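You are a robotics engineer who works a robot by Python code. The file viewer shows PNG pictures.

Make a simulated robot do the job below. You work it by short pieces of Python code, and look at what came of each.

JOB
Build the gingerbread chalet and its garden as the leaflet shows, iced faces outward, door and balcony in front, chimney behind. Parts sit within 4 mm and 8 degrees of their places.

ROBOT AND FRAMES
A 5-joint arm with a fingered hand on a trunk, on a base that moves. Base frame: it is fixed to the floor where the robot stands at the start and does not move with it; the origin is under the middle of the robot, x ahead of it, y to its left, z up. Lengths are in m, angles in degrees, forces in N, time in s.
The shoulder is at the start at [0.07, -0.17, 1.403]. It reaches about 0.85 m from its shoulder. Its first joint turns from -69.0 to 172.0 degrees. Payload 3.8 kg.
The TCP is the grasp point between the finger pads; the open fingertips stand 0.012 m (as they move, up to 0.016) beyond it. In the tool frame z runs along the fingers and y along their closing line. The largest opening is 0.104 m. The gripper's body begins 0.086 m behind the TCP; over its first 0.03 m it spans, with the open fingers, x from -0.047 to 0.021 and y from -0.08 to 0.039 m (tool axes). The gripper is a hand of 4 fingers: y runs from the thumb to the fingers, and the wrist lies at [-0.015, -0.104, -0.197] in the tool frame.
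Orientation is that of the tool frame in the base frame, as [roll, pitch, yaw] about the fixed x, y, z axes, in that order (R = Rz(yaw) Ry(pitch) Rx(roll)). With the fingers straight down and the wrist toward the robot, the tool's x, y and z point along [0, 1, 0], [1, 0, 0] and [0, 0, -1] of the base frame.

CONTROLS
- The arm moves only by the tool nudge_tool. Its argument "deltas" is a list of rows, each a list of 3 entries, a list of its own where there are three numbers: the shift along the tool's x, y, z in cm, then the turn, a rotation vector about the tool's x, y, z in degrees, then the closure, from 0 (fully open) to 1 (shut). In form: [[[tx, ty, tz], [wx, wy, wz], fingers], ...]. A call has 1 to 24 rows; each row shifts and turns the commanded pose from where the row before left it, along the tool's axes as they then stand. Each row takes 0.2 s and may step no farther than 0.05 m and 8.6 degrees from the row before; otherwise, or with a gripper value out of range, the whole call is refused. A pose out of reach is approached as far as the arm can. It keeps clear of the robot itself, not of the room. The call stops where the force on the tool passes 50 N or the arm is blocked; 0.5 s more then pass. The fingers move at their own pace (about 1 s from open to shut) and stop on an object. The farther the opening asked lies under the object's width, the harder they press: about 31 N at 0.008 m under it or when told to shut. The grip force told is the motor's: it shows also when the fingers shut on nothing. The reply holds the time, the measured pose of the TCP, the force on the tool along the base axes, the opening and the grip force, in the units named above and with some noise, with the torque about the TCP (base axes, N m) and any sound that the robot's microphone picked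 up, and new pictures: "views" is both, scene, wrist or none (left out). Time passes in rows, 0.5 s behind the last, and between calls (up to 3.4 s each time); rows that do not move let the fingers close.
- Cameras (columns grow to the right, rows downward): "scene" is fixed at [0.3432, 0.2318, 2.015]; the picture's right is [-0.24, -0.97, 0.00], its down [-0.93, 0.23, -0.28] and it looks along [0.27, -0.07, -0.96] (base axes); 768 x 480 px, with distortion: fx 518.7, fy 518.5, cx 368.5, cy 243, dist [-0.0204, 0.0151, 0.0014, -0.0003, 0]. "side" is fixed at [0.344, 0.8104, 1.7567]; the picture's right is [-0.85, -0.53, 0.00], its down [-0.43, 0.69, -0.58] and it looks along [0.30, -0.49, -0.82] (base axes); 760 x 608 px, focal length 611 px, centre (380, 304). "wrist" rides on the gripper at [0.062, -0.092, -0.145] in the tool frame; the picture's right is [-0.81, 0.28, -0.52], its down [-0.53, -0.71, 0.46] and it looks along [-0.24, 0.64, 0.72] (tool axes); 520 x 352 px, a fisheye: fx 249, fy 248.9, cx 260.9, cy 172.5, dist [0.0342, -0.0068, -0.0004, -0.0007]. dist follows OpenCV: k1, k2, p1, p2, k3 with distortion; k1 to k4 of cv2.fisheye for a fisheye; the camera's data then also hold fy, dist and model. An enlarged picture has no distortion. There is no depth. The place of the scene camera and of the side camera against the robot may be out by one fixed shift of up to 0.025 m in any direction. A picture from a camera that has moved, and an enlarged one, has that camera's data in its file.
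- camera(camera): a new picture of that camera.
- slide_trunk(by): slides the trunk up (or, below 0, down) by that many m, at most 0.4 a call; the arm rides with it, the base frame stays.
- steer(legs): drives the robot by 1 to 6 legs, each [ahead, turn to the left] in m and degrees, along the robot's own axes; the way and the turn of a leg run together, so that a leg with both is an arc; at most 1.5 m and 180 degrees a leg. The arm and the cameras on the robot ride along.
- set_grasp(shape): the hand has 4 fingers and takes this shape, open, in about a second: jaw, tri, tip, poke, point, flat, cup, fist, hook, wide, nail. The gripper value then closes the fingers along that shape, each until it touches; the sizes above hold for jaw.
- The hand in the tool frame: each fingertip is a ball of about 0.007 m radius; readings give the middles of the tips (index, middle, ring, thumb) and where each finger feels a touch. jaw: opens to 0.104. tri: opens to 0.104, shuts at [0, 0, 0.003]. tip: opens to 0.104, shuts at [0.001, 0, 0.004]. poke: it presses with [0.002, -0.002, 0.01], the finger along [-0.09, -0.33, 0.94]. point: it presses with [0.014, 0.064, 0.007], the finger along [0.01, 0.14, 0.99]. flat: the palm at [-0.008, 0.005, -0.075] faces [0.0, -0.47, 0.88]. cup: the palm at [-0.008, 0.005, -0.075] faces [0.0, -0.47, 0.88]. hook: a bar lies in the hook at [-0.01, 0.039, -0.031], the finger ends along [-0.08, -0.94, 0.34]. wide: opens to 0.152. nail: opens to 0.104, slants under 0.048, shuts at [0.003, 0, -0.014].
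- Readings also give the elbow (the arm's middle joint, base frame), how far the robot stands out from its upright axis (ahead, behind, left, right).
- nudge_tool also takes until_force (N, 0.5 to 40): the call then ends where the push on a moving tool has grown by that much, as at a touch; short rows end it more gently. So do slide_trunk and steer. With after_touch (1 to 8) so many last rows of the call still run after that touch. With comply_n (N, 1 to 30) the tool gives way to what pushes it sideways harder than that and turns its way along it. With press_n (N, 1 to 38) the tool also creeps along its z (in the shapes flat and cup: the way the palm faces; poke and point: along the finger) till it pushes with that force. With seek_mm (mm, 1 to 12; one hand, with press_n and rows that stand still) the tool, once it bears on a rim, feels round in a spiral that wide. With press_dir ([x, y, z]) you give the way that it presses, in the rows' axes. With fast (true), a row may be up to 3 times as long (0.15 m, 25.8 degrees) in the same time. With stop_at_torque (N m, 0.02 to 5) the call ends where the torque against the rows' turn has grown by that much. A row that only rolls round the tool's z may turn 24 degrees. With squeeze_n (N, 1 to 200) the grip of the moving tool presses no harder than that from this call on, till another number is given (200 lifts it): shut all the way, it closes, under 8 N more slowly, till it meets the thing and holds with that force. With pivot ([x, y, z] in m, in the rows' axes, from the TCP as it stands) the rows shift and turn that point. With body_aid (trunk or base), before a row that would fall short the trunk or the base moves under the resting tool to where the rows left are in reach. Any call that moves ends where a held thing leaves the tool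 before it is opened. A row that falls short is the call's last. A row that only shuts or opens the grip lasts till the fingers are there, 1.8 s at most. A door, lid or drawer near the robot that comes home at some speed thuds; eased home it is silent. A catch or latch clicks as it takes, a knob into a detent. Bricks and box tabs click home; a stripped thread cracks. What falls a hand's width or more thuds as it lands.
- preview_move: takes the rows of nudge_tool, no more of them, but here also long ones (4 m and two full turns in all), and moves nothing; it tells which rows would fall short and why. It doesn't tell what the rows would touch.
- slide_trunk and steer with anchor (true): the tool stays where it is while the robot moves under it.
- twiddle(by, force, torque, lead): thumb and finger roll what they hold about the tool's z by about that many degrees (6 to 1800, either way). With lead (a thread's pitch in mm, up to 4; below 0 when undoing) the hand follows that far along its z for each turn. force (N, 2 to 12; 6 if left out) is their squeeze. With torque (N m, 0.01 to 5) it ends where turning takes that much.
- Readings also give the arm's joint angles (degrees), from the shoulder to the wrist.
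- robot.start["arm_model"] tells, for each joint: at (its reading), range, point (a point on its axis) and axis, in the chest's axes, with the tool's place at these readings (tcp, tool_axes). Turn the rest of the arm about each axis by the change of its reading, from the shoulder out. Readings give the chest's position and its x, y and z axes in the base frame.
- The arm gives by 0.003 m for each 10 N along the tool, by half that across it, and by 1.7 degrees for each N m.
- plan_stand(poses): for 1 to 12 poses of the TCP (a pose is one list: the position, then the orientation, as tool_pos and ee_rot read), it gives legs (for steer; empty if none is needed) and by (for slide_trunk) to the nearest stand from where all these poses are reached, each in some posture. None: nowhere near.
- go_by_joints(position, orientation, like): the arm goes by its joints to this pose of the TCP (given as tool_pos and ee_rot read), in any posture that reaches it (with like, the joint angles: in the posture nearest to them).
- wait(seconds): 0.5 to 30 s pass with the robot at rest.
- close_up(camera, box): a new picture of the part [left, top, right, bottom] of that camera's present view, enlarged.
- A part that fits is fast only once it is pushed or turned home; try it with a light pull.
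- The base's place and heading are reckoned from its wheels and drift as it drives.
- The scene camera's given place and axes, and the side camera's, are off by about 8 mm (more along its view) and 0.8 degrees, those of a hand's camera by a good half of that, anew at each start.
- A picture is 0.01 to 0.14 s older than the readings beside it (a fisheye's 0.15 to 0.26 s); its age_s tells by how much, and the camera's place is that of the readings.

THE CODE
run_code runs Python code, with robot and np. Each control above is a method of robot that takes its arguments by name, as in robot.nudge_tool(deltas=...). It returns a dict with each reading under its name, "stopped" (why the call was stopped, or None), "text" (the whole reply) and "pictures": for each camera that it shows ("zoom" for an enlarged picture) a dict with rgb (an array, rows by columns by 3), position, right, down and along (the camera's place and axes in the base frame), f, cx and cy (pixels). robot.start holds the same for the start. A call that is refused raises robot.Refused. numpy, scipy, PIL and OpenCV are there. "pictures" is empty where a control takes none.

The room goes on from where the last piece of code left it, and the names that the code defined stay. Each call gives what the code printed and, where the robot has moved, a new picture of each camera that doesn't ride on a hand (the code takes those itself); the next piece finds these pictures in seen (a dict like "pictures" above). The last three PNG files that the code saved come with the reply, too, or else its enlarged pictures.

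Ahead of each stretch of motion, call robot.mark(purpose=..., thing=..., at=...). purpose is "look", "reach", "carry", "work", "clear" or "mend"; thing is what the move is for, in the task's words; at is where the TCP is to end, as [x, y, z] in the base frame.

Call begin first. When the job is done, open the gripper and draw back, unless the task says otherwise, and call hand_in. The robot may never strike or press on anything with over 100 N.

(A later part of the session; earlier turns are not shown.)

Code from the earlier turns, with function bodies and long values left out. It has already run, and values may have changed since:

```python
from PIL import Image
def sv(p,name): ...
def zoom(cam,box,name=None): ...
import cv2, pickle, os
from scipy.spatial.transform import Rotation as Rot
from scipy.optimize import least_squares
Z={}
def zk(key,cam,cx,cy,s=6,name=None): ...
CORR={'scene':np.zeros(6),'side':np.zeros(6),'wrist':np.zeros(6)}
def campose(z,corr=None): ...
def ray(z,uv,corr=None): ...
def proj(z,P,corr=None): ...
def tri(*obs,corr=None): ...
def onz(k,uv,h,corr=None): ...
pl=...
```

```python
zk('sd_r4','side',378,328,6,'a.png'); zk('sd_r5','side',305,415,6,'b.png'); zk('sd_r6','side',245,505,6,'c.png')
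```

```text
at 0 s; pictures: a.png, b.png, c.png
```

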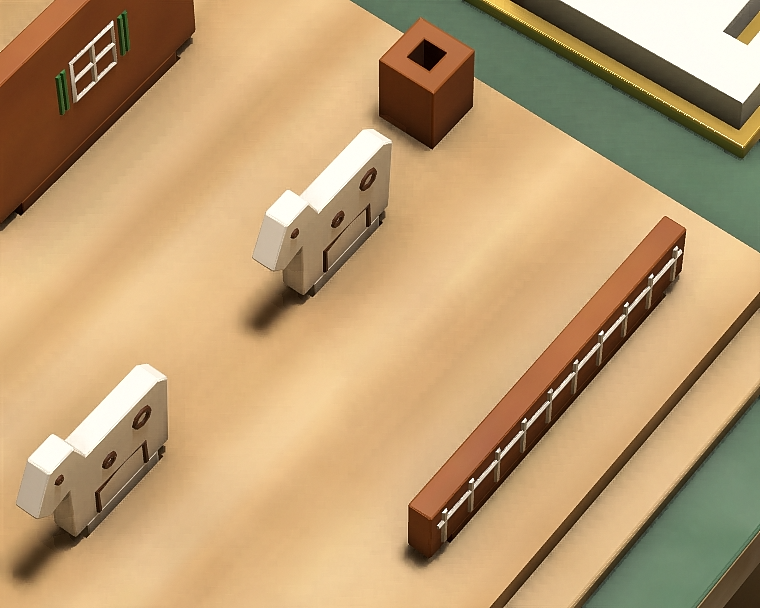

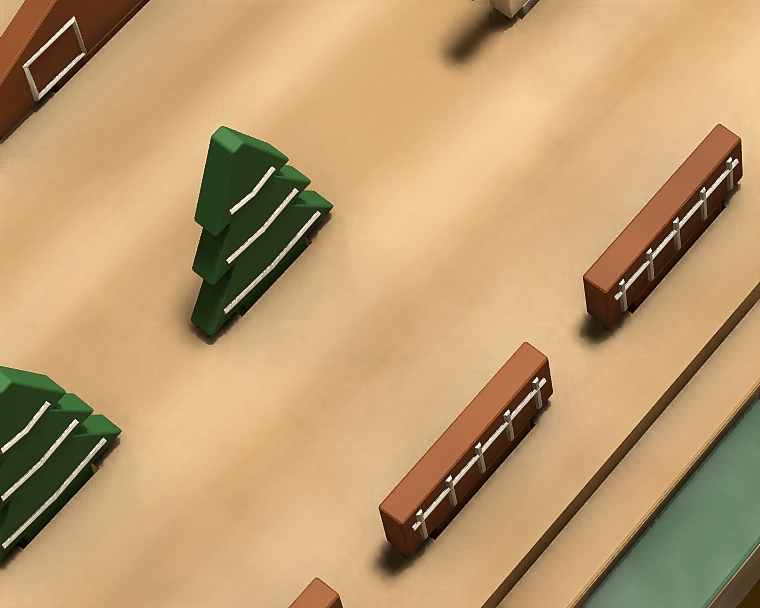

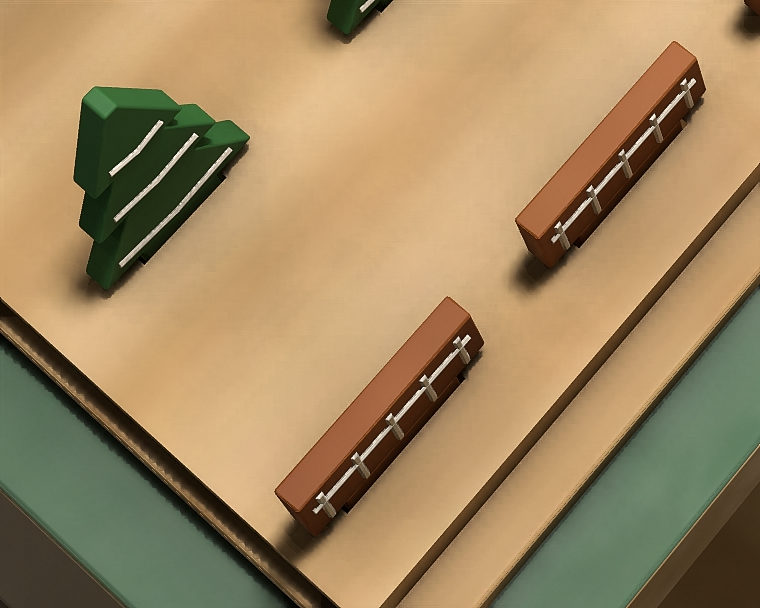

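```python
AM=robot.start['arm_model']
JI=[0,1,3,5,6]
q0=np.array(AM['at'])[JI]; JP=np.array(AM['point'])[JI]; JA=np.array(AM['axis'])[JI]; JA/=np.linalg.norm(JA,axis=1)[:,None]
JR=np.array(AM['range'])[JI]
T0p=np.array(AM['tcp']); T0R=np.array(AM['tool_axes']).T
def rotax(a,t):
    K=np.array([[0,-a[2],a[1]],[a[2],0,-a[0]],[-a[1],a[0],0]]); return np.eye(3)+np.sin(t)*K+(1-np.cos(t))*K@K
def fk(q,full=False):
    R=np.eye(3);t=np.zeros(3);pts=[];axs=[]
    for i in range(5):
        pts.append(R@JP[i]+t); axs.append(R@JA[i])
        Ri=rotax(JA[i],np.radians(q[i]-q0[i])); ti=JP[i]-Ri@JP[i]
        t=R@ti+t;R=R@Ri
    if full: return R@T0p+t,R@T0R,np.array(pts),np.array(axs)
    return R@T0p+t,R@T0R
def Rz(a): return rotax(np.array([0,0,1.]),np.radians(a))
def Rdown(a,tilt=0,tx=0):
    # tool y heading a (deg), fingers down; tilt about tool y; tx about tool x
    return Rz(a)@np.array([[0,1,0],[1,0,0],[0,0,-1.]])@rotax(np.array([0,1.,0]),np.radians(tilt))@rotax(np.array([1.,0,0]),np.radians(tx))
def ik6(p,R,x0,it=40):
    # p: in the robot's own frame (z from the floor); unknown 5 joints + chest height
    x=np.array(x0,float)
    for k in range(it):
        pp,RR,pts,axs=fk(x[:5],True)
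        e=np.r_[p-(pp+[0,0,x[5]]),0.3*Rot.from_matrix(R@RR.T).as_rotvec()]
        if np.linalg.norm(e)<1e-5: break
        J=np.zeros((6,6)); J[:3,:5]=np.cross(axs,pp-pts).T; J[3:,:5]=0.3*axs.T; J[2,5]=1
        d=np.linalg.solve(J.T@J+1e-6*np.eye(6)+np.eye(6)*0.05*e@e,J.T@e)
        m=np.abs(d[:5]).max()
        if m>0.4: d*=0.4/m
        x[:5]+=np.degrees(d[:5]); x[5]+=d[5]
        x[:5]=np.clip(x[:5],JR[:,0],JR[:,1]); x[5]=np.clip(x[5],0.548,1.488)
    return x,np.linalg.norm(e)
print(fk([0,0,0,0,0],True))
p,R,pts,axs=fk(q0,True); print(R.T@(pts[3]-p),R.T@(pts[4]-p),R.T@axs[4])
import time
rng=np.random.default_rng(0)
def ikall(p,R,n=12):
    S=[]
    for i in range(n):
        x0=np.r_[rng.uniform(JR[:,0],JR[:,1]),rng.uniform(0.9,1.48)]
        x,e=ik6(p,R,x0)
        if e<1e-4 and not any(np.abs(x-s).max()<1 for s in S): S.append(x)
    return S
t=time.time()
for a in [0,45,90,135,180,-45,-90]:
    for P in [(0.65,-0.2),(0.65,0.1),(0.5,-0.4)]:
        print(a,P,[np.round(s,2) for s in ikall(np.array([*P,0.95]),Rdown(a))])
print(time.time()-t)
```

```text
(array([ 0.0346, -0.1544, -0.8432]), array([[-0.0001,  0.7987, -0.6018],
       [ 1.    , -0.0001, -0.0002],
       [-0.0002, -0.6018, -0.7987]]), array([[ 0.0699, -0.1   ,  0.0001],
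       [ 0.0699, -0.1692,  0.0001],
       [ 0.0995, -0.1694, -0.3394],
       [ 0.0699, -0.1693, -0.6229],
       [ 0.0699, -0.1694, -0.6778]]), array([[ 0.    , -1.    ,  0.0003],
       [-1.    , -0.    ,  0.    ],
       [ 0.    , -1.    ,  0.0002],
       [ 0.    , -1.    ,  0.0002],
       [-0.    , -0.0002, -1.    ]]))
[-0.015  -0.1045 -0.1972] [-0.015  -0.0714 -0.1533] [-0.      0.6018  0.7987]
0 (0.65, -0.2) [array([127.17,   4.22,   6.89, -97.06,  -4.21,   0.74])]
0 (0.65, 0.1) []
0 (0.5, -0.4) [array([-53.  , 125.09, 103.87, -13.86, 125.09,   1.29])]
45 (0.65, -0.2) []
45 (0.65, 0.1) []
45 (0.5, -0.4) [array([-20.31, 144.7 ,  49.61,  87.83, 115.81,   0.81]), array([-44.14, 123.03,  88.61,  31.9 ,  88.43,   1.22])]
90 (0.65, -0.2) []
90 (0.65, 0.1) []
90 (0.5, -0.4) []
135 (0.65, -0.2) []
135 (0.65, 0.1) []
135 (0.5, -0.4) []
180 (0.65, -0.2) []
180 (0.65, 0.1) []
180 (0.5, -0.4) []
-45 (0.65, -0.2) []
-45 (0.65, 0.1) []
-45 (0.5, -0.4) [array([  5.96,  26.9 ,  89.79, -69.9 ,  48.42,   1.44])]
-90 (0.65, -0.2) []
-90 (0.65, 0.1) []
-90 (0.5, -0.4) []
4.5561981201171875
at 0 s; pictures: none, as the robot has not moved
```

```python
import matplotlib
matplotlib.use('Agg')
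import matplotlib.pyplot as plt
```

```text
Traceback (most recent call last):
  File "code14", line 2, in <module>
    import matplotlib
ModuleNotFoundError: No module named 'matplotlib'
at 0 s; pictures: none, as the robot has not moved
```

```python
S0={k:dict(v,cam=k) for k,v in robot.start['pictures'].items()}
def ortho(z,h,xr,yr,res,corr=None):
    xs=np.arange(xr[1],xr[0],-res); ys=np.arange(yr[1],yr[0],-res)
    X,Y=np.meshgrid(xs,ys,indexing='ij'); P=np.c_[X.ravel(),Y.ravel(),np.full(X.size,h)]
    uv=proj(z,P,corr).astype(np.float32)
    return cv2.remap(np.asarray(z['rgb']).astype(np.uint8),uv[:,0].reshape(X.shape),uv[:,1].reshape(X.shape),cv2.INTER_LINEAR)
ims=[]
for k in ['scene','side']:
    im=ortho(S0[k],0,(-0.6,2.0),(-1.6,1.7),0.004).copy()
    for x in np.arange(-0.5,2,0.5):
        r=int((2.0-x)/0.004); cv2.line(im,(0,r),(im.shape[1],r),(255,0,0),1); cv2.putText(im,'x%.1f'%x,(2,r-2),0,0.5,(255,255,0))
    for y in np.arange(-1.5,1.7,0.5):
        c=int((1.7-y)/0.004); cv2.line(im,(c,0),(c,im.shape[0]),(255,0,0),1); cv2.putText(im,'y%.1f'%y,(c+2,12),0,0.5,(255,255,0))
    tb=[onz(S0['scene'],uv,0.885) for uv in [(92,355),(604,285),(541,59),(95,110)]]
    cv2.polylines(im,[np.array([[(1.7-p[1])/0.004,(2-p[0])/0.004] for p in tb]).astype(np.int32)],True,(0,0,255),2)
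    Image.fromarray(im).save(k+'_o.png')
print(tb)
sv(S0['wrist'],'c.png')
```

```text
[array([0.5634, 0.7859, 0.885 ]), array([ 0.4494, -0.3314,  0.885 ]), array([ 1.0366, -0.3863,  0.885 ]), array([1.156 , 0.7263, 0.885 ])]
at 0 s; pictures: scene_o.png, side_o.png, c.png
```

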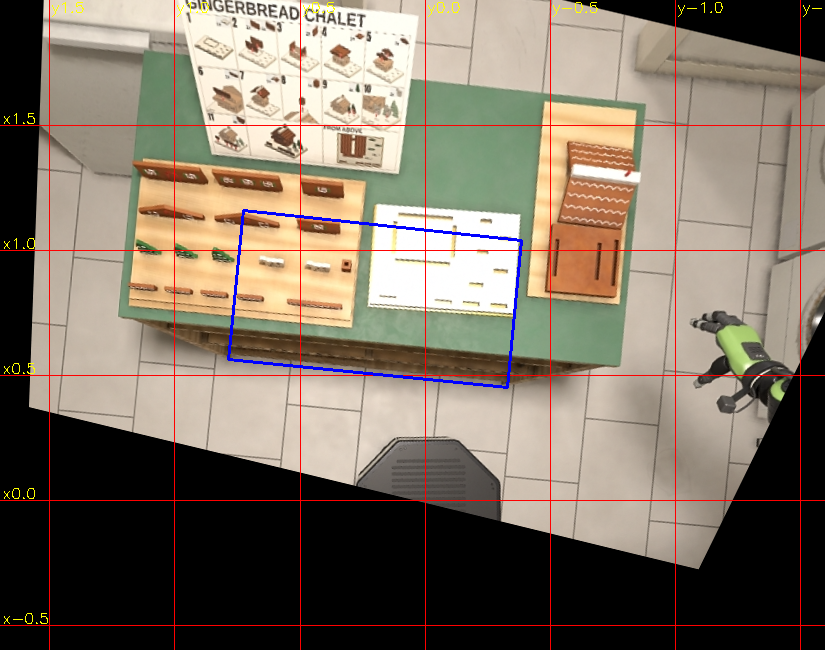

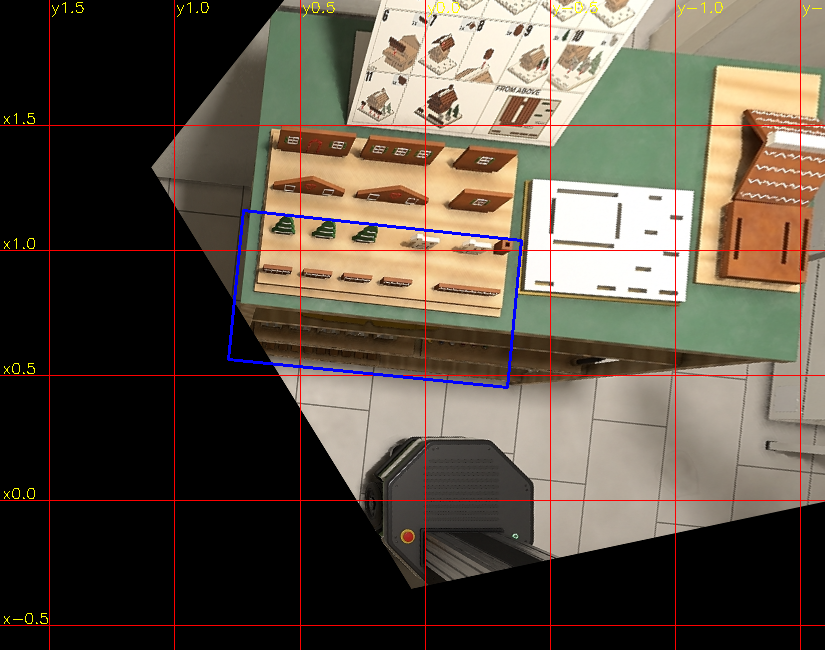

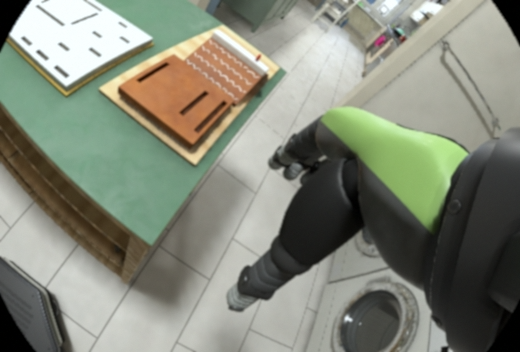

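```python
# closed-form forward sampling
L1=0.3395;EO=0.0296;L2=0.2835;SH=np.array([0.0699,-0.1692]); WT=np.array([-0.015,-0.1045,-0.1972]); JT=np.array([0,0.6018,0.7987])
def sample(tilt,zt,N=1500000,marg=3):
    t1=np.radians(rng.uniform(JR[0,0]+marg,JR[0,1]-marg,N)); t2=np.radians(rng.uniform(JR[1,0]+marg,JR[1,1]-marg,N)); t4=np.radians(rng.uniform(12,JR[2,1]-marg,N))
    d=np.c_[np.cos(t2)*np.sin(t1),-np.sin(t2),-np.cos(t2)*np.cos(t1)]; f=np.c_[np.cos(t1),0*t1,np.sin(t1)]
    a=L1+L2*np.cos(t4)+EO*np.sin(t4); b=EO+L2*np.sin(t4)-EO*np.cos(t4)
    W=d*a[:,None]+f*b[:,None]
    R0=Rdown(0,tilt); j0=R0@JT; w0=R0@WT
    A=np.hypot(d[:,2],f[:,2]); ph0=np.arctan2(f[:,2],d[:,2]); sg=rng.choice([-1,1],N)
    ok=np.abs(j0[2])<A
    ph=ph0+sg*np.arccos(np.clip(j0[2]/A,-1,1)); t6=(ph-t4+np.pi)%(2*np.pi)-np.pi
    j=d*np.cos(ph)[:,None]+f*np.sin(ph)[:,None]
    al=np.arctan2(j[:,1],j[:,0])-np.arctan2(j0[1],j0[0])
    c,s=np.cos(al),np.sin(al)
    P=W[:,:2]+SH-np.c_[c*w0[0]-s*w0[1],s*w0[0]+c*w0[1]]
    H=zt+w0[2]-W[:,2]
    x0=R0[:,0]; X=np.c_[c*x0[0]-s*x0[1],s*x0[0]+c*x0[1],np.full(N,x0[2])]
    n=np.cross(d,f)  # at zero pose: (0,-1,0)
    t7=np.arctan2(np.sum(np.cross(-n,X)*j,1),np.sum(-n*X,1))
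    ok&=(np.abs(t6)<np.radians(115-marg))&(H<1.488)&(H>0.9)&(np.abs(t7)<np.radians(172-marg))
    E=d*L1+f*EO
    return dict(P=P[ok],a=(np.degrees(al[ok])+180)%360-180,H=H[ok],q=np.degrees(np.c_[t1,t2,t4,t6,t7])[ok],Ez=(E[:,2]+H)[ok])
s=sample(0,0.95); i=5; print(s['q'][i],s['P'][i],s['a'][i],s['H'][i],fk(s['q'][i]))
tiles=[]
for tilt in [-45,-30,-15,0,15,30,45]:
    s=sample(tilt,0.95)
    r=np.hypot(*s['P'].T); be=np.degrees(np.arctan2(s['P'][:,1],s['P'][:,0])); g=(s['a']-be+180)%360-180
    ok=(s['Ez']>1.0)&(be>-150)&(be<80)
    im=np.full((130,720,3),255,np.uint8); ok&=(r>0.3)&(r<0.95)
    col=cv2.applyColorMap(np.clip((be+150)/230*255,0,255).astype(np.uint8)[:,None],cv2.COLORMAP_JET)[:,0]
    im[((0.95-r[ok])*200).astype(int),((g[ok]+180)*2).astype(int)%720]=col[ok]
    for gg in range(-180,180,30): cv2.line(im,((gg+180)*2,0),((gg+180)*2,130),(0,0,0)); cv2.putText(im,str(gg),((gg+180)*2+2,125),0,0.35,(0,0,0))
    for rr in [0.4,0.5,0.6,0.7,0.8,0.9]: cv2.line(im,(0,int((0.95-rr)*200)),(720,int((0.95-rr)*200)),(128,128,128)); cv2.putText(im,str(rr),(2,int((0.95-rr)*200)),0,0.35,(0,0,0))
    cv2.putText(im,'tilt %d'%tilt,(640,12),0,0.45,(255,0,0)); im[-1]=0; tiles.append(im)
Image.fromarray(np.vstack(tiles)).save('a.png')
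s=sample(0,0.95,4000000); tiles=[]
for a in [-180,-150,-120,-90,-60,-30,-15,0,15,30,60,90,120,150,165]:
    ok=(np.abs((s['a']-a+180)%360-180)<2)&(s['Ez']>1.0)
    im=np.full((270,270,3),255,np.uint8); P=s['P'][ok]
    col=cv2.applyColorMap(np.clip((s['H'][ok]-1.0)/0.49*255,0,255).astype(np.uint8)[:,None],cv2.COLORMAP_JET)[:,0,::-1] if ok.any() else 0
    im[np.clip((0.9-P[:,0])*150,0,269).astype(int),np.clip((0.7-P[:,1])*150,0,269).astype(int)]=col
    for rr in [0.3,0.5,0.7]: cv2.circle(im,(105,135),int(rr*150),(0,0,0))
    cv2.line(im,(105,0),(105,270),(0,0,0));cv2.line(im,(0,135),(270,135),(0,0,0)); cv2.putText(im,'a %d'%a,(2,14),0,0.5,(255,0,0)); im[-1]=0; im[:,-1]=0; tiles.append(im)
Image.fromarray(np.vstack([np.hstack(tiles[i*5:i*5+5]) for i in range(3)])).save('b.png')
```

```text
[-61.1443  74.8559  13.3182  42.9951 129.2696] [ 0.0205 -0.8559] -62.8419520335988 1.2835410225183688 (array([ 0.0204, -0.8559, -0.3333]), array([[ 0.8898,  0.4564, -0.    ],
       [ 0.4564, -0.8898, -0.0002],
       [-0.0001,  0.0001, -1.    ]]))
at 0 s; pictures: a.png, b.png
```

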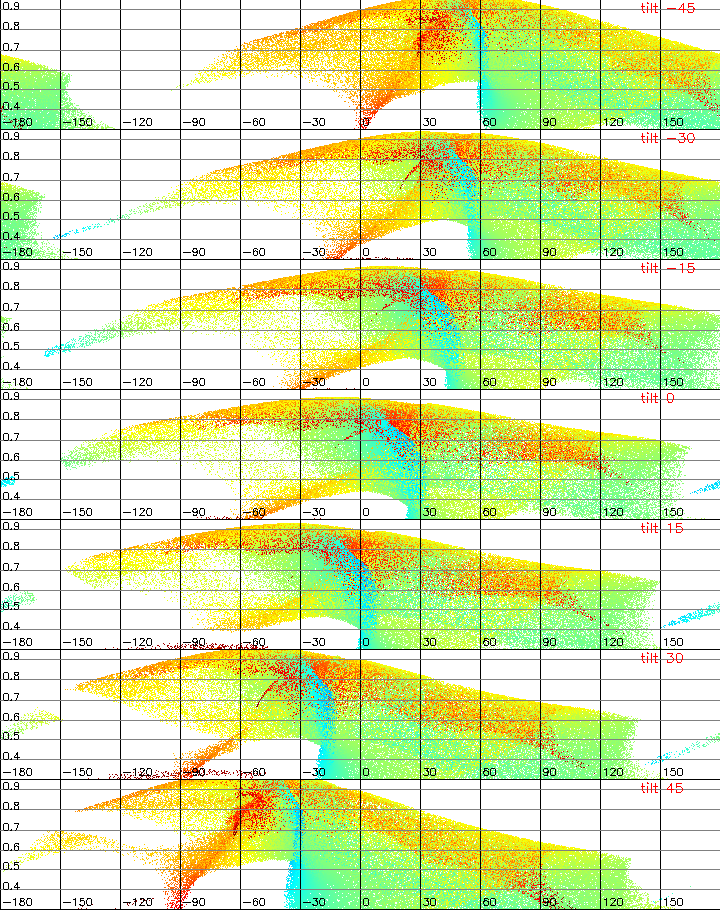

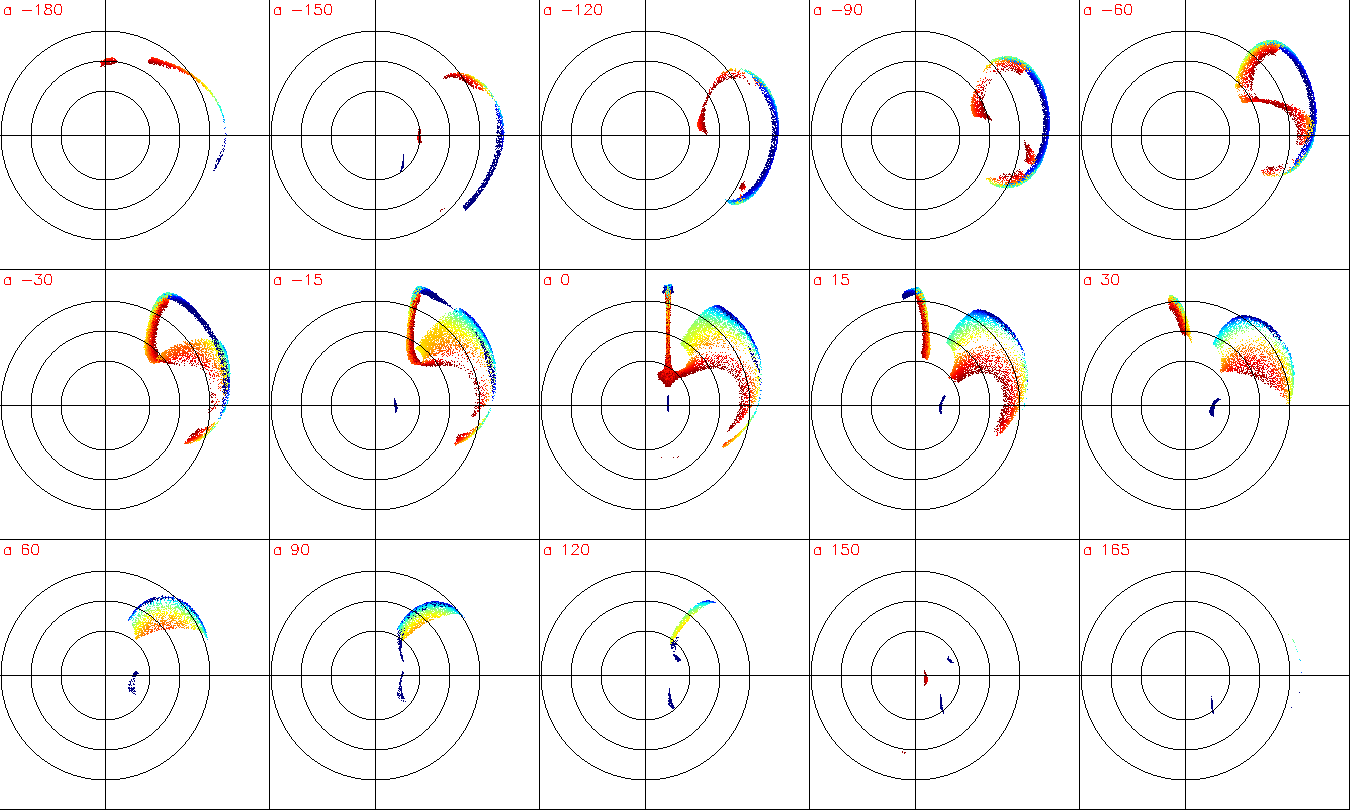

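```python
def pv(rows):
    try: r=robot.preview_move(deltas=rows); print(rows if len(rows)<3 else '...', '->', r['text']); return r
    except Exception as e: print('ERR',e)
for d in [(0,0,2),(0,0,5),(0,0,8),(0,0,12),(0,0,-4),(0,0,-8),(0,5,0),(0,10,0),(5,0,0),(-10,0,0)]:
    r=pv([[list(d),[0,0,0],0]])
print({k:v for k,v in r.items() if k!='text'})
pv([[[0,0,0],[0,0,10],0]]); pv([[[0,0,0],[0,0,-30],0]]); pv([[[0,0,0],[0,10,0],0]])
print(robot.plan_stand(poses=[[0.8,0.65,0.95,180,0,85]])['text'])
```

```text
[[[0, 0, 2], [0, 0, 0], 0]] -> would fall short: row 1 (row 1: the arm can't take that pose from this posture; short by 0.019 m and 0.0 degrees; no clear posture reaches the last pose from here; with body_aid the robot looks for a place from which the rows are in reach)
fingertips at the last pose, as now bent (base frame): [[0.512, -0.411, 1.005], [0.513, -0.428, 1.004], [0.513, -0.445, 1.008], [0.395, -0.417, 1.006]]
[[[0, 0, 5], [0, 0, 0], 0]] -> would fall short: row 1 (row 1: the arm can't take that pose from this posture; short by 0.049 m and 0.0 degrees; the last pose is in reach with the trunk moved by -0.05 m; with body_aid the robot looks for a place from which the rows are in reach)
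fingertips at the last pose, as now bent (base frame): [[0.512, -0.411, 0.975], [0.513, -0.428, 0.974], [0.513, -0.445, 0.978], [0.395, -0.417, 0.976]]
[[[0, 0, 8], [0, 0, 0], 0]] -> would fall short: row 1 (row 1: the arm can't take that pose from this posture; short by 0.079 m and 0.0 degrees; no clear posture reaches the last pose from here; it does with the base -0.1 m ahead and 0.0 to the left and the trunk moved by -0.15; it does with the tool turned by [-30.0, 0.0, 0.0] degrees about the base axes; with body_aid the robot looks for a place from which the rows are in reach)
fingertips at the last pose, as now bent (base frame): [[0.512, -0.411, 0.945], [0.513, -0.428, 0.944], [0.513, -0.445, 0.948], [0.395, -0.417, 0.946]]
[[[0, 0, 12], [0, 0, 0], 0]] -> would fall short: row 1 (row 1: the arm can't take that pose from this posture; short by 0.119 m and 0.0 degrees; no clear posture reaches the last pose from here; it does with the base -0.2 m ahead and 0.0 to the left and the trunk moved by -0.3; with body_aid the robot looks for a place from which the rows are in reach)
fingertips at the last pose, as now bent (base frame): [[0.512, -0.411, 0.905], [0.513, -0.428, 0.904], [0.513, -0.445, 0.908], [0.395, -0.417, 0.906]]
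[[[0, 0, -4], [0, 0, 0], 0]] -> would fall short: row 1 (row 1: the arm can't take that pose from this posture; short by 0.04 m and 0.0 degrees; no clear posture reaches the last pose from here; it does with the base -0.2 m ahead and 0.0 to the left and the trunk moved by -0.15; with body_aid the robot looks for a place from which the rows are in reach)
fingertips at the last pose, as now bent (base frame): [[0.512, -0.411, 1.065], [0.513, -0.428, 1.064], [0.513, -0.445, 1.068], [0.395, -0.417, 1.066]]
[[[0, 0, -8], [0, 0, 0], 0]] -> would fall short: row 1 (row 1: the arm can't take that pose from this posture; short by 0.08 m and 0.0 degrees; no clear posture reaches the last pose from here; with body_aid the robot looks for a place from which the rows are in reach)
fingertips at the last pose, as now bent (base frame): [[0.512, -0.411, 1.105], [0.513, -0.428, 1.104], [0.513, -0.445, 1.108], [0.395, -0.417, 1.106]]
[[[0, 5, 0], [0, 0, 0], 0]] -> would fall short: row 1 (row 1: the arm can't take that pose from this posture; short by 0.048 m and 0.0 degrees; no clear posture reaches the last pose from here; with body_aid the robot looks for a place from which the rows are in reach)
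fingertips at the last pose, as now bent (base frame): [[0.562, -0.411, 1.025], [0.563, -0.428, 1.024], [0.563, -0.445, 1.028], [0.445, -0.417, 1.026]]
[[[0, 10, 0], [0, 0, 0], 0]] -> would fall short: row 1 (row 1: the arm can't take that pose from this posture; short by 0.098 m and 0.0 degrees; no clear posture reaches the last pose from here; it does with the base 0.1 m ahead and 0.0 to the left; with body_aid the robot looks for a place from which the rows are in reach)
fingertips at the last pose, as now bent (base frame): [[0.612, -0.411, 1.025], [0.613, -0.428, 1.024], [0.613, -0.445, 1.028], [0.495, -0.417, 1.026]]
[[[5, 0, 0], [0, 0, 0], 0]] -> would fall short: row 1 (row 1: the arm can't take that pose from this posture; short by 0.038 m and 0.0 degrees; no clear posture reaches the last pose from here; it does with the tool turned by [11.0, 11.0, 0.0] degrees about the base axes; with body_aid the robot looks for a place from which the rows are in reach)
fingertips at the last pose, as now bent (base frame): [[0.512, -0.361, 1.025], [0.513, -0.378, 1.024], [0.513, -0.395, 1.028], [0.395, -0.367, 1.026]]
[[[-10, 0, 0], [0, 0, 0], 0]] -> would fall short: row 1 (row 1: the arm can't take that pose from this posture; short by 0.088 m and 0.0 degrees; no clear posture reaches the last pose from here; it does with the tool turned by [0.0, -15.0, 0.0] degrees about the base axes; with body_aid the robot looks for a place from which the rows are in reach)
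fingertips at the last pose, as now bent (base frame): [[0.512, -0.511, 1.025], [0.513, -0.528, 1.024], [0.513, -0.545, 1.028], [0.395, -0.517, 1.026]]
{'stopped': None, 'would fall short': "row 1 (row 1: the arm can't take that pose from this posture; short by 0.088 m and 0.0 degrees; no clear posture reaches the last pose from here; it does with the tool turned by [0.0, -15.0, 0.0] degrees about the base axes; with body_aid the robot looks for a place from which the rows are in reach)", 'fingertips at the last pose, as now bent (base frame)': [[0.512, -0.511, 1.025], [0.513, -0.528, 1.024], [0.513, -0.545, 1.028], [0.395, -0.517, 1.026]], 'pictures': {}}
[[[0, 0, 0], [0, 0, 10], 0]] -> would fall short: row 1 (row 1: the arm can't take that pose from this posture; short by 0.002 m and 5.0 degrees; no clear posture reaches the last pose from here; it does with the tool turned by [-30.0, 5.0, 0.0] degrees about the base axes; with body_aid the robot looks for a place from which the rows are in reach)
fingertips at the last pose, as now bent (base frame): [[0.512, -0.421, 1.025], [0.51, -0.438, 1.024], [0.507, -0.455, 1.028], [0.396, -0.406, 1.026]]
[[[0, 0, 0], [0, 0, -30], 0]] -> would fall short: row 1 (row 1: the arm can't take that pose from this posture; short by 0.001 m and 26.0 degrees; no clear posture reaches the last pose from here; with body_aid the robot looks for a place from which the rows are in reach)
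fingertips at the last pose, as now bent (base frame): [[0.501, -0.383, 1.025], [0.511, -0.397, 1.024], [0.519, -0.411, 1.028], [0.403, -0.446, 1.026]]
[[[0, 0, 0], [0, 10, 0], 0]] -> would fall short: row 1 (row 1: the arm can't take that pose from this posture; short by 0.002 m and 5.0 degrees; no clear posture reaches the last pose from here; it does with the tool turned by [-21.0, -21.0, -4.0] degrees about the base axes; with body_aid the robot looks for a place from which the rows are in reach)
fingertips at the last pose, as now bent (base frame): [[0.512, -0.41, 1.026], [0.513, -0.427, 1.023], [0.513, -0.444, 1.024], [0.395, -0.416, 1.026]]
legs: [[0.0, 71.6], [0.4743, 0.0], [0.0, -11.6]]
by: 0.0
at 0 s; pictures: scene, side
```

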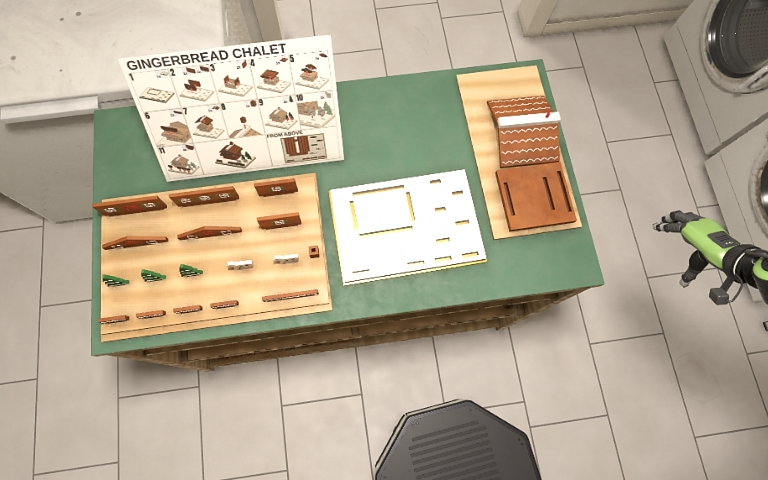

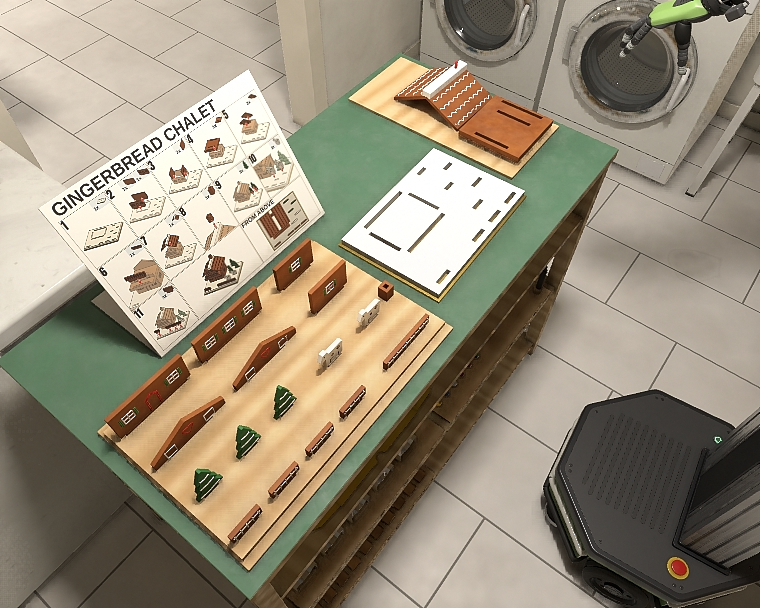

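```python
def Q(k,*pts): return [(k,p) for p in pts]
RECT={ # BL,BR,FR,FL : scene obs, side obs
'plate':([('sc_plate1',(55,120)),('sc_plate2',(532,26)),('sc_plate4',(601,291)),('sc_plate3',(54,401))],[('sd_plate1',(30,389)),('sd_plate2',(193,42)),('sd_plate2',(737,298)),('sd_plate3',(254,520))]),
's_back':(Q('sc_plate1',(186,135),(497,87),(500,108),(189,156)),Q('sd_plate1',(160,316),(376,100),(397,111),(181,328))),
's_left':(Q('sc_plate1',(170,185),(193,182),(223,358),(199,362)),Q('sd_plate1',(191,361),(207,344),(390,445),(374,462))),
's_right':(Q('sc_plate1',(507,133),(529,129),(566,304),(543,307)),Q('sd_plate1',(424,123),(439,108),(618,199),(603,214))),
's_front':(Q('sc_plate1',(229,384),(547,334),(551,355),(232,406)),Q('sd_plate1',(419,459),(629,229),(652,241),(442,471))),
's_tree1':(Q('sc_plate1',(650,63),(716,53),(720,75),(654,85)),Q('sd_plate2',(90,195),(131,155),(152,165),(110,206))),
's_tree2':(Q('sc_plate2',(452,160),(518,151),(523,172),(457,182)),Q('sd_plate2',(247,165),(287,125),(308,135),(268,175))),
's_tree3':(Q('sc_plate1',(679,229),(745,219),(749,240),(683,250)),Q('sd_plate2',(253,283),(293,241),(315,251),(274,294))),
's_cow2':(Q('sc_plate2',(472,339),(555,327),(560,349),(477,362)),Q('sd_plate2',(415,265),(463,213),(485,224),(437,276))),
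's_cow1':(Q('sc_plate2',(355,446),(438,433),(443,455),(359,469)),Q('sd_plate2',(420,399),(469,344),(492,355),(442,410))),
's_f1':(Q('sc_plate3',(97,341),(199,324),(202,347),(99,365)),Q('sd_plate3',(234,448),(301,369),(326,382),(258,462))),
's_f2':(Q('sc_plate3',(427,287),(528,270),(532,293),(430,310)),Q('sd_plate2',(417,591),(478,520),(501,531),(440,603))),
's_f3':(Q('sc_plate3',(590,260),(690,244),(694,266),(594,283)),Q('sd_plate2',(516,475),(574,407),(597,418),(539,487))),
's_f4':(Q('sc_plate4',(452,263),(551,248),(556,270),(457,287)),Q('sd_plate2',(610,364),(665,300),(687,310),(633,375))),
'wfront':(Q('sc_r1',(37,131),(427,83),(428,101),(37,150)),Q('sd_r1',(75,422),(517,28),(535,42),(93,438))),
'wback':([('sc_r1',(497,74)),('sc_r2',(252,108)),('sc_r2',(254,127)),('sc_r1',(498,92))],Q('sd_r2',(55,348),(431,12),(449,25),(73,363))),
'sideA':(Q('sc_r2',(377,93),(621,63),(624,81),(379,112)),Q('sd_r3',(67,228),(277,40),(295,52),(86,240))),
'sideB':(Q('sc_r2',(394,297),(643,266),(646,285),(396,317)),Q('sd_r3',(277,366),(485,168),(503,179),(297,378))),
'rail':(Q('sc_r4',(322,370),(658,324),(660,345),(324,391)),Q('sd_r4',(408,507),(667,216),(686,228),(429,519))),
'f1':(Q('sc_r3',(74,381),(236,359),(236,381),(74,403)),Q('sd_r6',(274,492),(448,295),(469,312),(296,511))),
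'f2':(Q('sc_r3',(299,350),(461,328),(462,350),(300,372)),Q('sd_r6',(514,220),(674,40),(696,56),(536,237))),
'f3':(Q('sc_r3',(522,320),(683,298),(685,320),(523,342)),Q('sd_r5',(378,507),(527,341),(548,356),(400,523))),
'f4':(Q('sc_r4',(12,411),(171,389),(173,411),(13,433)),Q('sd_r5',(583,277),(720,123),(741,137),(605,292))),
'chim':(Q('sc_r4',(603,68),(657,62),(663,113),(608,120)),Q('sd_r4',(379,61),(421,17),(475,49),(433,94))),
'ceil':(Q('sc_ceil',(154,75),(535,23),(633,374),(238,432)),Q('sd_ceil',(106,305),(323,96),(670,245),(462,469))),
'c_s1':(Q('sc_ceil',(194,149),(216,146),(265,343),(242,346)),Q('sd_ceil',(196,328),(210,314),(405,405),(392,419))),
'c_s2':(Q('sc_ceil',(429,116),(451,113),(504,309),(481,312)),Q('sd_ceil',(330,196),(342,183),(535,269),(523,282))),
'c_s3':(Q('sc_ceil',(514,80),(536,77),(604,320),(582,323)),Q('sd_ceil',(357,136),(369,124),(607,228),(596,240))),
}
names=list(RECT); SG=np.array([[1,1],[1,-1],[-1,-1],[-1,1]])*0.5
def rectpts(v): # x,y,z,yaw,dx,dy
    return np.c_[SG*v[4:6],np.zeros(4)]@Rz(v[3]).T+v[:3]
def grp(n): return 'plate' if n.startswith('s_') else ('ceil' if n.startswith('c_') else n)
x0=[np.zeros(12)]
for n in names:
    P=np.array([tri(a,b)[0] for a,b in zip(*RECT[n])]); x0.append(np.r_[P.mean(0),-5,np.linalg.norm(P[0]-P[3]),np.linalg.norm(P[0]-P[1])])
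x0=np.concatenate(x0)
def unpack(x):
    V={n:x[12+6*i:18+6*i].copy() for i,n in enumerate(names)}
    return {'scene':x[:6],'side':x[6:12]},V
def res(x):
    c,V=unpack(x); r=[x[0:3]/0.005,x[3:6]/0.008,x[6:9]/0.005,x[9:12]/0.008]
    for n in names:
        P=rectpts(V[n])
        for ob in RECT[n]:
            for (k,uv),p in zip(ob,P): r.append((proj(Z[k],p,c)[0]-uv)/0.7)
        g=grp(n); r.append([(V[n][2]-V[g][2])/1e-5,(V[n][3]-V[g][3])/1e-3])
    r.append([(V[a][2]-V[b][2])/2e-4 for a,b in [('wfront','wback'),('wfront','sideA'),('wfront','sideB'),('f1','f2'),('f1','f3'),('f1','f4')]])
    return np.concatenate(r)
sol=least_squares(res,x0,x_scale='jac',loss='soft_l1'); c,V=unpack(sol.x); print(np.sqrt(np.mean(sol.fun**2)),c)
CORR.update(c)
for n in names:
    g=V['plate'] if not n.startswith('c_') else V['ceil']
    print(n,V[n],(Rz(g[3]).T@(V[n][:3]-g[:3]))*1000)
```

```text
0.6697161307391598 {'scene': array([ 0.0019, -0.0019, -0.0095, -0.0101, -0.0019, -0.0063]), 'side': array([-0.0019,  0.0019,  0.0095,  0.0028, -0.0006,  0.0025])}
plate [ 0.6922  0.0423  0.8843 -4.3044  0.2215  0.3213] [0. 0. 0.]
s_back [ 0.7874  0.0855  0.8843 -4.3044  0.0088  0.1226] [91.6965 50.1909  0.0001]
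s_left [ 0.741   0.1555  0.8843 -4.3044  0.0724  0.0089] [ 40.1967 116.5649  -0.0001]
s_right [ 0.7312  0.0232  0.8843 -4.3044  0.0726  0.0088] [ 40.3072 -16.1275   0.    ]
s_front [ 0.6849  0.0932  0.8843 -4.3044  0.0088  0.1227] [-11.0506  50.2542   0.0001]
s_tree1 [ 0.7771 -0.0498  0.8843 -4.3044  0.009   0.026 ] [ 91.5911 -85.4453  -0.0001]
s_tree2 [ 0.7377 -0.0921  0.8843 -4.3044  0.0089  0.0261] [  55.4245 -130.6508    0.    ]
s_tree3 [ 0.7081 -0.0415  0.8843 -4.3044  0.0087  0.0258] [ 22.2035 -82.4024   0.    ]
s_cow2 [ 0.6647 -0.0816  0.8843 -4.3044  0.009   0.0322] [ -18.1109 -125.5818    0.    ]
s_cow1 [ 0.6346 -0.0259  0.8843 -4.3044  0.0089  0.0321] [-52.3055 -72.3389  -0.0002]
s_f1 [ 0.6061  0.1715  0.8843 -4.3044  0.0089  0.0382] [-95.54   122.3438  -0.0001]
s_f2 [ 0.5968  0.0473  0.8843 -4.3044  0.0087  0.0383] [-95.4471  -2.1982  -0.0002]
s_f3 [ 0.5921 -0.0147  0.8843 -4.3044  0.0087  0.0382] [-95.5426 -64.3159   0.0001]
s_f4 [ 0.5875 -0.0767  0.8843 -4.3044  0.0088  0.0379] [ -95.5    -126.5621    0.0002]
wfront [ 0.8702  0.6372  0.9463 -6.0941  0.007   0.1407] [132.812  606.6268  61.9596]
wback [ 0.8526  0.4719  0.9463 -6.0304  0.0073  0.1404] [127.7496 440.459   62.0024]
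sideA [ 0.8355  0.3116  0.9463 -5.983   0.0074  0.0903] [122.7118 279.3436  61.9283]
sideB [ 0.7554  0.32    0.9464 -6.0046  0.0072  0.0903] [ 42.1508 281.6314  62.0426]
rail [ 0.59    0.3323  0.9055 -6.0222  0.0071  0.1207] [-123.6824  281.5222   21.2021]
f1 [ 0.6295  0.7078  0.9079 -5.7188  0.0071  0.0564] [-112.4642  658.8857   23.5599]
f2 [ 0.6214  0.6295  0.9078 -5.8964  0.0073  0.0564] [-114.6286  580.2386   23.4463]
f3 [ 0.613   0.5513  0.9079 -6.0818  0.0074  0.0566] [-117.1466  501.6652   23.5121]
f4 [ 0.6047  0.4734  0.908  -5.8794  0.0074  0.0563] [-119.6198  423.331    23.636 ]
chim [ 0.6736  0.2619  0.9102 -5.8898  0.0198  0.0203] [-34.9786 217.6358  25.9016]
ceil [ 0.6848 -0.2644  0.896  -5.3734  0.1486  0.1544] [  15.6034 -306.4423   11.67  ]
c_s1 [ 0.6908 -0.2009  0.896  -5.3734  0.0822  0.0091] [ 0.0429 63.831  -0.0001]
c_s2 [ 0.682  -0.2948  0.896  -5.3734  0.0825  0.009 ] [  0.1302 -30.4783  -0.    ]
c_s3 [ 0.6787 -0.3317  0.896  -5.3734  0.1026  0.0088] [  0.2441 -67.5764   0.0002]
at 0 s; pictures: none, as the robot has not moved
```

```python
zk('sc_h0','scene',704,262,5,'a.png'); zk('sd_h0','side',680,50,5,'b.png'); z=zk('w_h0','wrist',300,220,2,'c.png')
print({a:b for a,b in z.items() if a!='rgb'},z['rgb'].shape)
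```

```text
{'position': array([ 0.3632, -0.3555,  1.1732]), 'right': array([ 0.2758, -0.811 ,  0.5161]), 'down': array([-0.7124, -0.5329, -0.4567]), 'along': array([ 0.6454, -0.2417, -0.7246]), 'f': 395.9, 'cx': 166.4, 'cy': 156.1, 'age_s': 0.217, 'cam': 'wrist'} (520, 520, 3)
at 0 s; pictures: a.png, b.png, c.png
```

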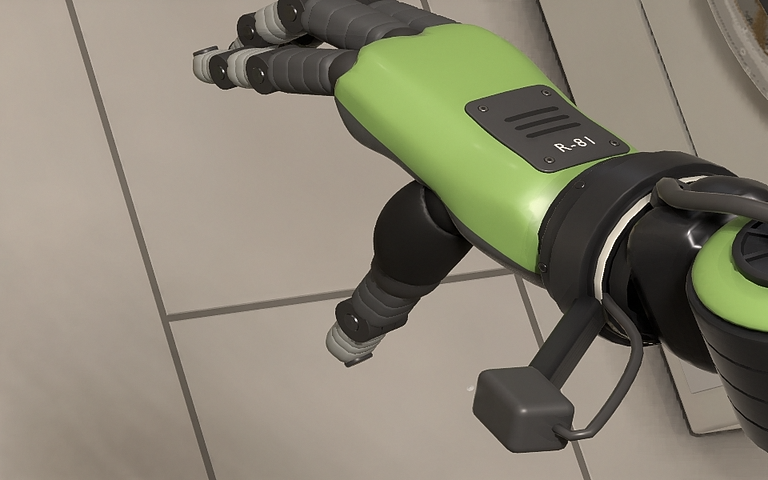

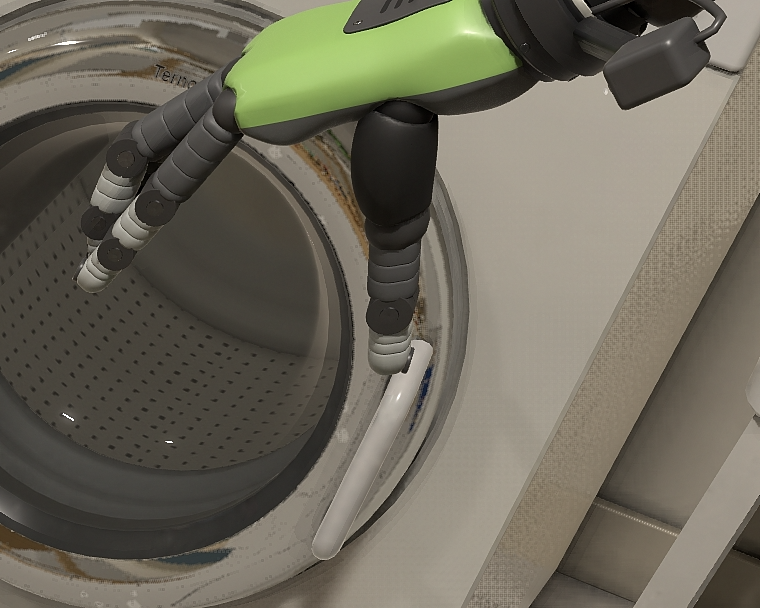

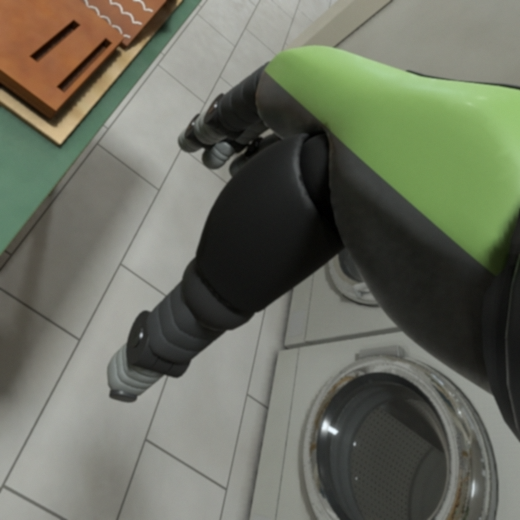

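```python
def face(z,o,yaw,yr,zr,res=0.0002,corr=None):
    ys=np.arange(yr[1],yr[0],-res); zs=np.arange(zr[1],zr[0],-res)
    Zz,Y=np.meshgrid(zs,ys,indexing='ij'); P=np.c_[0*Y.ravel(),Y.ravel(),Zz.ravel()]@Rz(yaw).T+o
    uv=proj(z,P,corr).astype(np.float32)
    im=cv2.remap(np.asarray(z['rgb']).astype(np.uint8),uv[:,0].reshape(Y.shape),uv[:,1].reshape(Y.shape),cv2.INTER_CUBIC).copy()
    im=(255*(im/255.)**0.65).astype(np.uint8)
    for y in np.arange(np.ceil(yr[0]*100),yr[1]*100):
        c_=int(round((yr[1]-y/100)/res)); cv2.line(im,(c_,0),(c_,8),(0,0,255)); cv2.line(im,(c_,im.shape[0]-8),(c_,im.shape[0]),(0,0,255)); cv2.putText(im,'%d'%(y*10),(c_-8,20),0,0.35,(0,0,255))
        for zz in np.arange(np.ceil(zr[0]*100),zr[1]*100): cv2.circle(im,(c_,int(round((zr[1]-zz/100)/res))),1,(0,255,255),-1)
    for zz in np.arange(np.ceil(zr[0]*100),zr[1]*100):
        r_=int(round((zr[1]-zz/100)/res)); cv2.line(im,(0,r_),(8,r_),(0,0,255)); cv2.putText(im,'%d'%(zz*10),(10,r_+3),0,0.35,(0,0,255))
    return im
def fo(n,h=0.8843): v=V[n]; return np.r_[v[:2],h]+Rz(-6)@[-0.0037,0,0]
zk('sd_g1','side',188,432,6); zk('sd_g2','side',265,358,6); zk('sd_t','side',228,462,6)
print(tri(('sc_r1',(247,345)),('sd_r1',(551,433))), tri(('sc_r2',(82,369)),('sd_r2',(487,364))))
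print('tree',tri(('sc_r3',(574,65)),('sd_r5',(226,139))),tri(('sc_r3',(105,127)),('sd_r6',(99,101))))
print('rack top',tri(('sc_r2',(736,55)),('sd_r3',(316,61))))
print('cow',tri(('sc_r4',(428,141)),('sd_r4',(307,203))),tri(('sc_r4',(148,178)),('sd_r4',(72,450))))
g1=tri(('sc_r1',(247,345)),('sd_r1',(551,433)))[0]; g2=tri(('sc_r2',(82,369)),('sd_r2',(487,364)))[0]
a=face(Z['sd_r1'],fo('wfront'),-6,(-0.08,0.08),(-0.01,0.07)); b=face(Z['sd_g2'],np.r_[g2[:2],0.8843],-6,(-0.08,0.08),(-0.01,0.06)); c_=face(Z['sd_r4'],fo('rail'),-6,(-0.08,0.08),(-0.01,0.03))
Image.fromarray(np.vstack([a,b,c_])).save('a.png')
t=tri(('sc_r3',(574,65)),('sd_r5',(226,139)))[0]
a=face(Z['sd_r5'],np.r_[t[:2],0.8843]+Rz(-6)@[-0.0037,0,0],-6,(-0.04,0.04),(-0.01,0.08)); cw=tri(('sc_r4',(428,141)),('sd_r4',(307,203)))[0]
b=face(Z['sd_r4'],np.r_[cw[:2],0.8843],-6,(-0.05,0.03),(-0.01,0.08)); c_=face(Z['sd_r6'],fo('f2'),-6,(-0.04,0.04),(-0.01,0.08))
Image.fromarray(np.hstack([a,b,c_])).save('b.png')
```

```text
(array([0.7856, 0.646 , 0.9363]), np.float64(0.0003044717692054485)) (array([0.7686, 0.4807, 0.9354]), np.float64(0.00043408902930232356))
tree (array([0.6927, 0.5341, 0.956 ]), np.float64(7.640473967749804e-05)) (array([0.7092, 0.6943, 0.9565]), np.float64(5.987952665912673e-05))
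rack top (array([0.8569, 0.2243, 0.8822]), np.float64(0.00011271005382452929))
cow (array([0.6672, 0.3364, 0.9303]), np.float64(0.00017539223650745578)) (array([0.678 , 0.4359, 0.9288]), np.float64(0.0001314990073061176))
at 0 s; pictures: a.png, b.png
```

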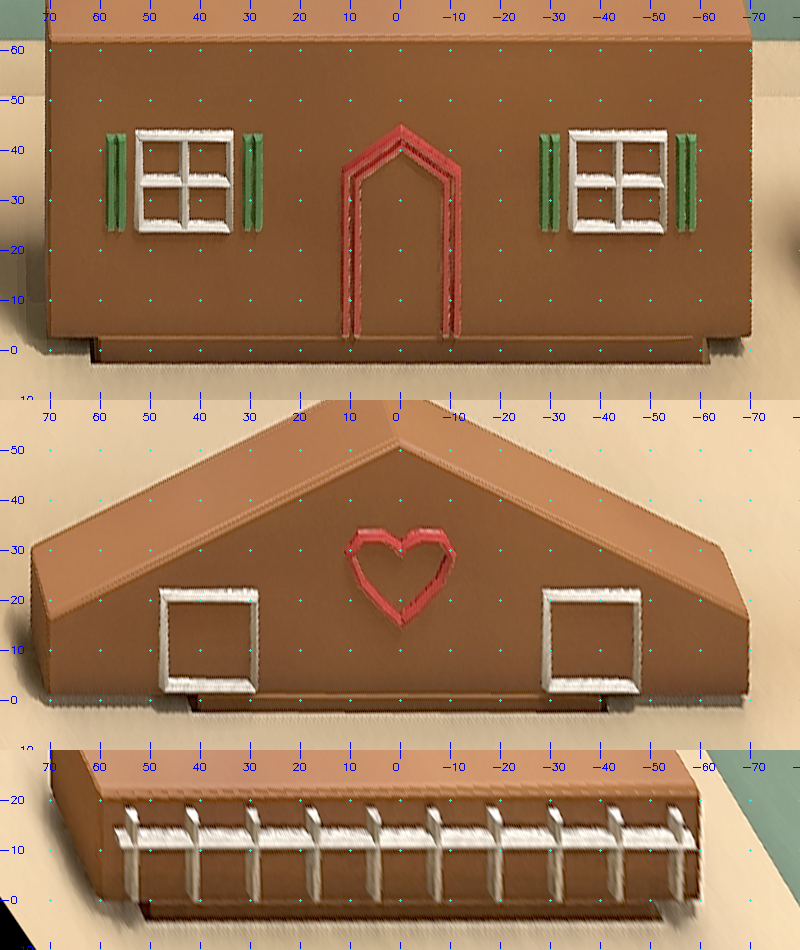

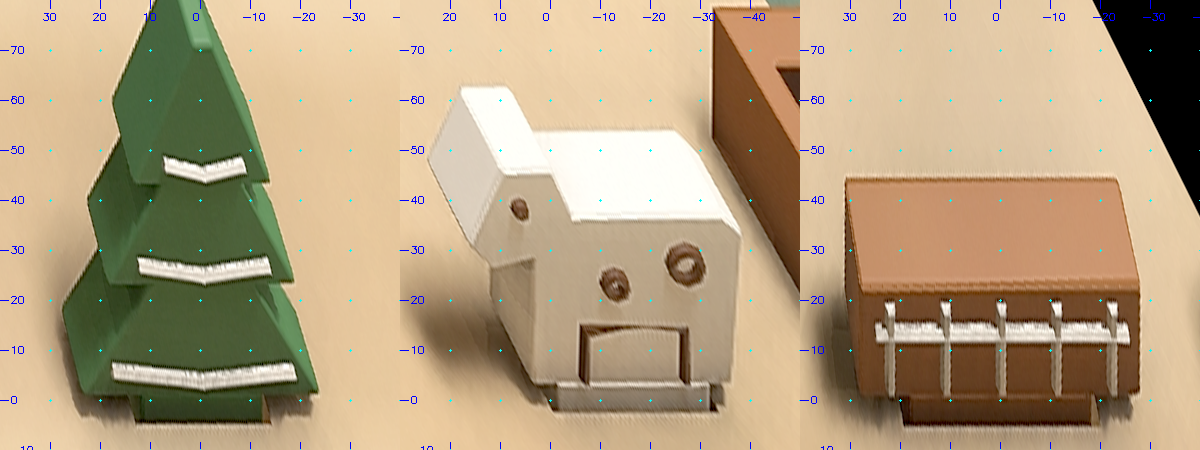

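```python
zk('w_0a','wrist',80,60,3.3,'a.png'); zk('w_0b','wrist',190,100,3,'b.png'); 
a=zk('w_0t','wrist',245,292,6); b=zk('w_0i','wrist',288,160,6)
Image.fromarray(np.hstack([a['rgb'],b['rgb']])).save('c.png')
for k in ['w_0a','w_0b','w_0t','w_0i']: print({a:b for a,b in Z[k].items() if a!='rgb'})
st=robot.start
def Rrpy(e): return Rot.from_euler('xyz',e,degrees=True).as_matrix()
tips=np.array(st['fingertips'])@Rrpy(st['ee_rot']).T+st['tool_pos']
for k in ['sc_h0','sd_h0','w_h0','w_0t','w_0i']: print(k,proj(Z[k],tips).round(1).tolist())
```

```text
{'position': array([ 0.3632, -0.3555,  1.1732]), 'right': array([ 0.2758, -0.811 ,  0.5161]), 'down': array([-0.7124, -0.5329, -0.4567]), 'along': array([ 0.6454, -0.2417, -0.7246]), 'f': 275.4, 'cx': 590.4, 'cy': 590.4, 'age_s': 0.217, 'cam': 'wrist'}
{'position': array([ 0.3632, -0.3555,  1.1732]), 'right': array([ 0.2758, -0.811 ,  0.5161]), 'down': array([-0.7124, -0.5329, -0.4567]), 'along': array([ 0.6454, -0.2417, -0.7246]), 'f': 592.4, 'cx': 477.8, 'cy': 474.9, 'age_s': 0.217, 'cam': 'wrist'}
{'position': array([ 0.3632, -0.3555,  1.1732]), 'right': array([ 0.2758, -0.811 ,  0.5161]), 'down': array([-0.7124, -0.5329, -0.4567]), 'along': array([ 0.6454, -0.2417, -0.7246]), 'f': 1322.6, 'cx': 357.7, 'cy': -442.5, 'age_s': 0.217, 'cam': 'wrist'}
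{'position': array([ 0.3632, -0.3555,  1.1732]), 'right': array([ 0.2758, -0.811 ,  0.5161]), 'down': array([-0.7124, -0.5329, -0.4567]), 'along': array([ 0.6454, -0.2417, -0.7246]), 'f': 1463.2, 'cx': 94.0, 'cy': 336.0, 'age_s': 0.217, 'cam': 'wrist'}
sc_h0 [[198.4, 96.6], [232.9, 86.0], [279.6, 72.3], [329.1, 366.4]]
sd_h0 [[102.2, 314.8], [111.2, 298.1], [129.4, 265.5], [388.9, 395.3]]
w_h0 [[183.9, 140.6], [206.4, 157.2], [236.0, 168.8], [117.4, 369.3]]
w_0t [[416.2, -494.2], [491.2, -438.8], [590.2, -400.1], [194.1, 269.9]]
w_0i [[158.7, 278.8], [241.7, 340.1], [351.2, 383.0], [-87.0, 1124.1]]
at 0 s; pictures: a.png, b.png, c.png
```

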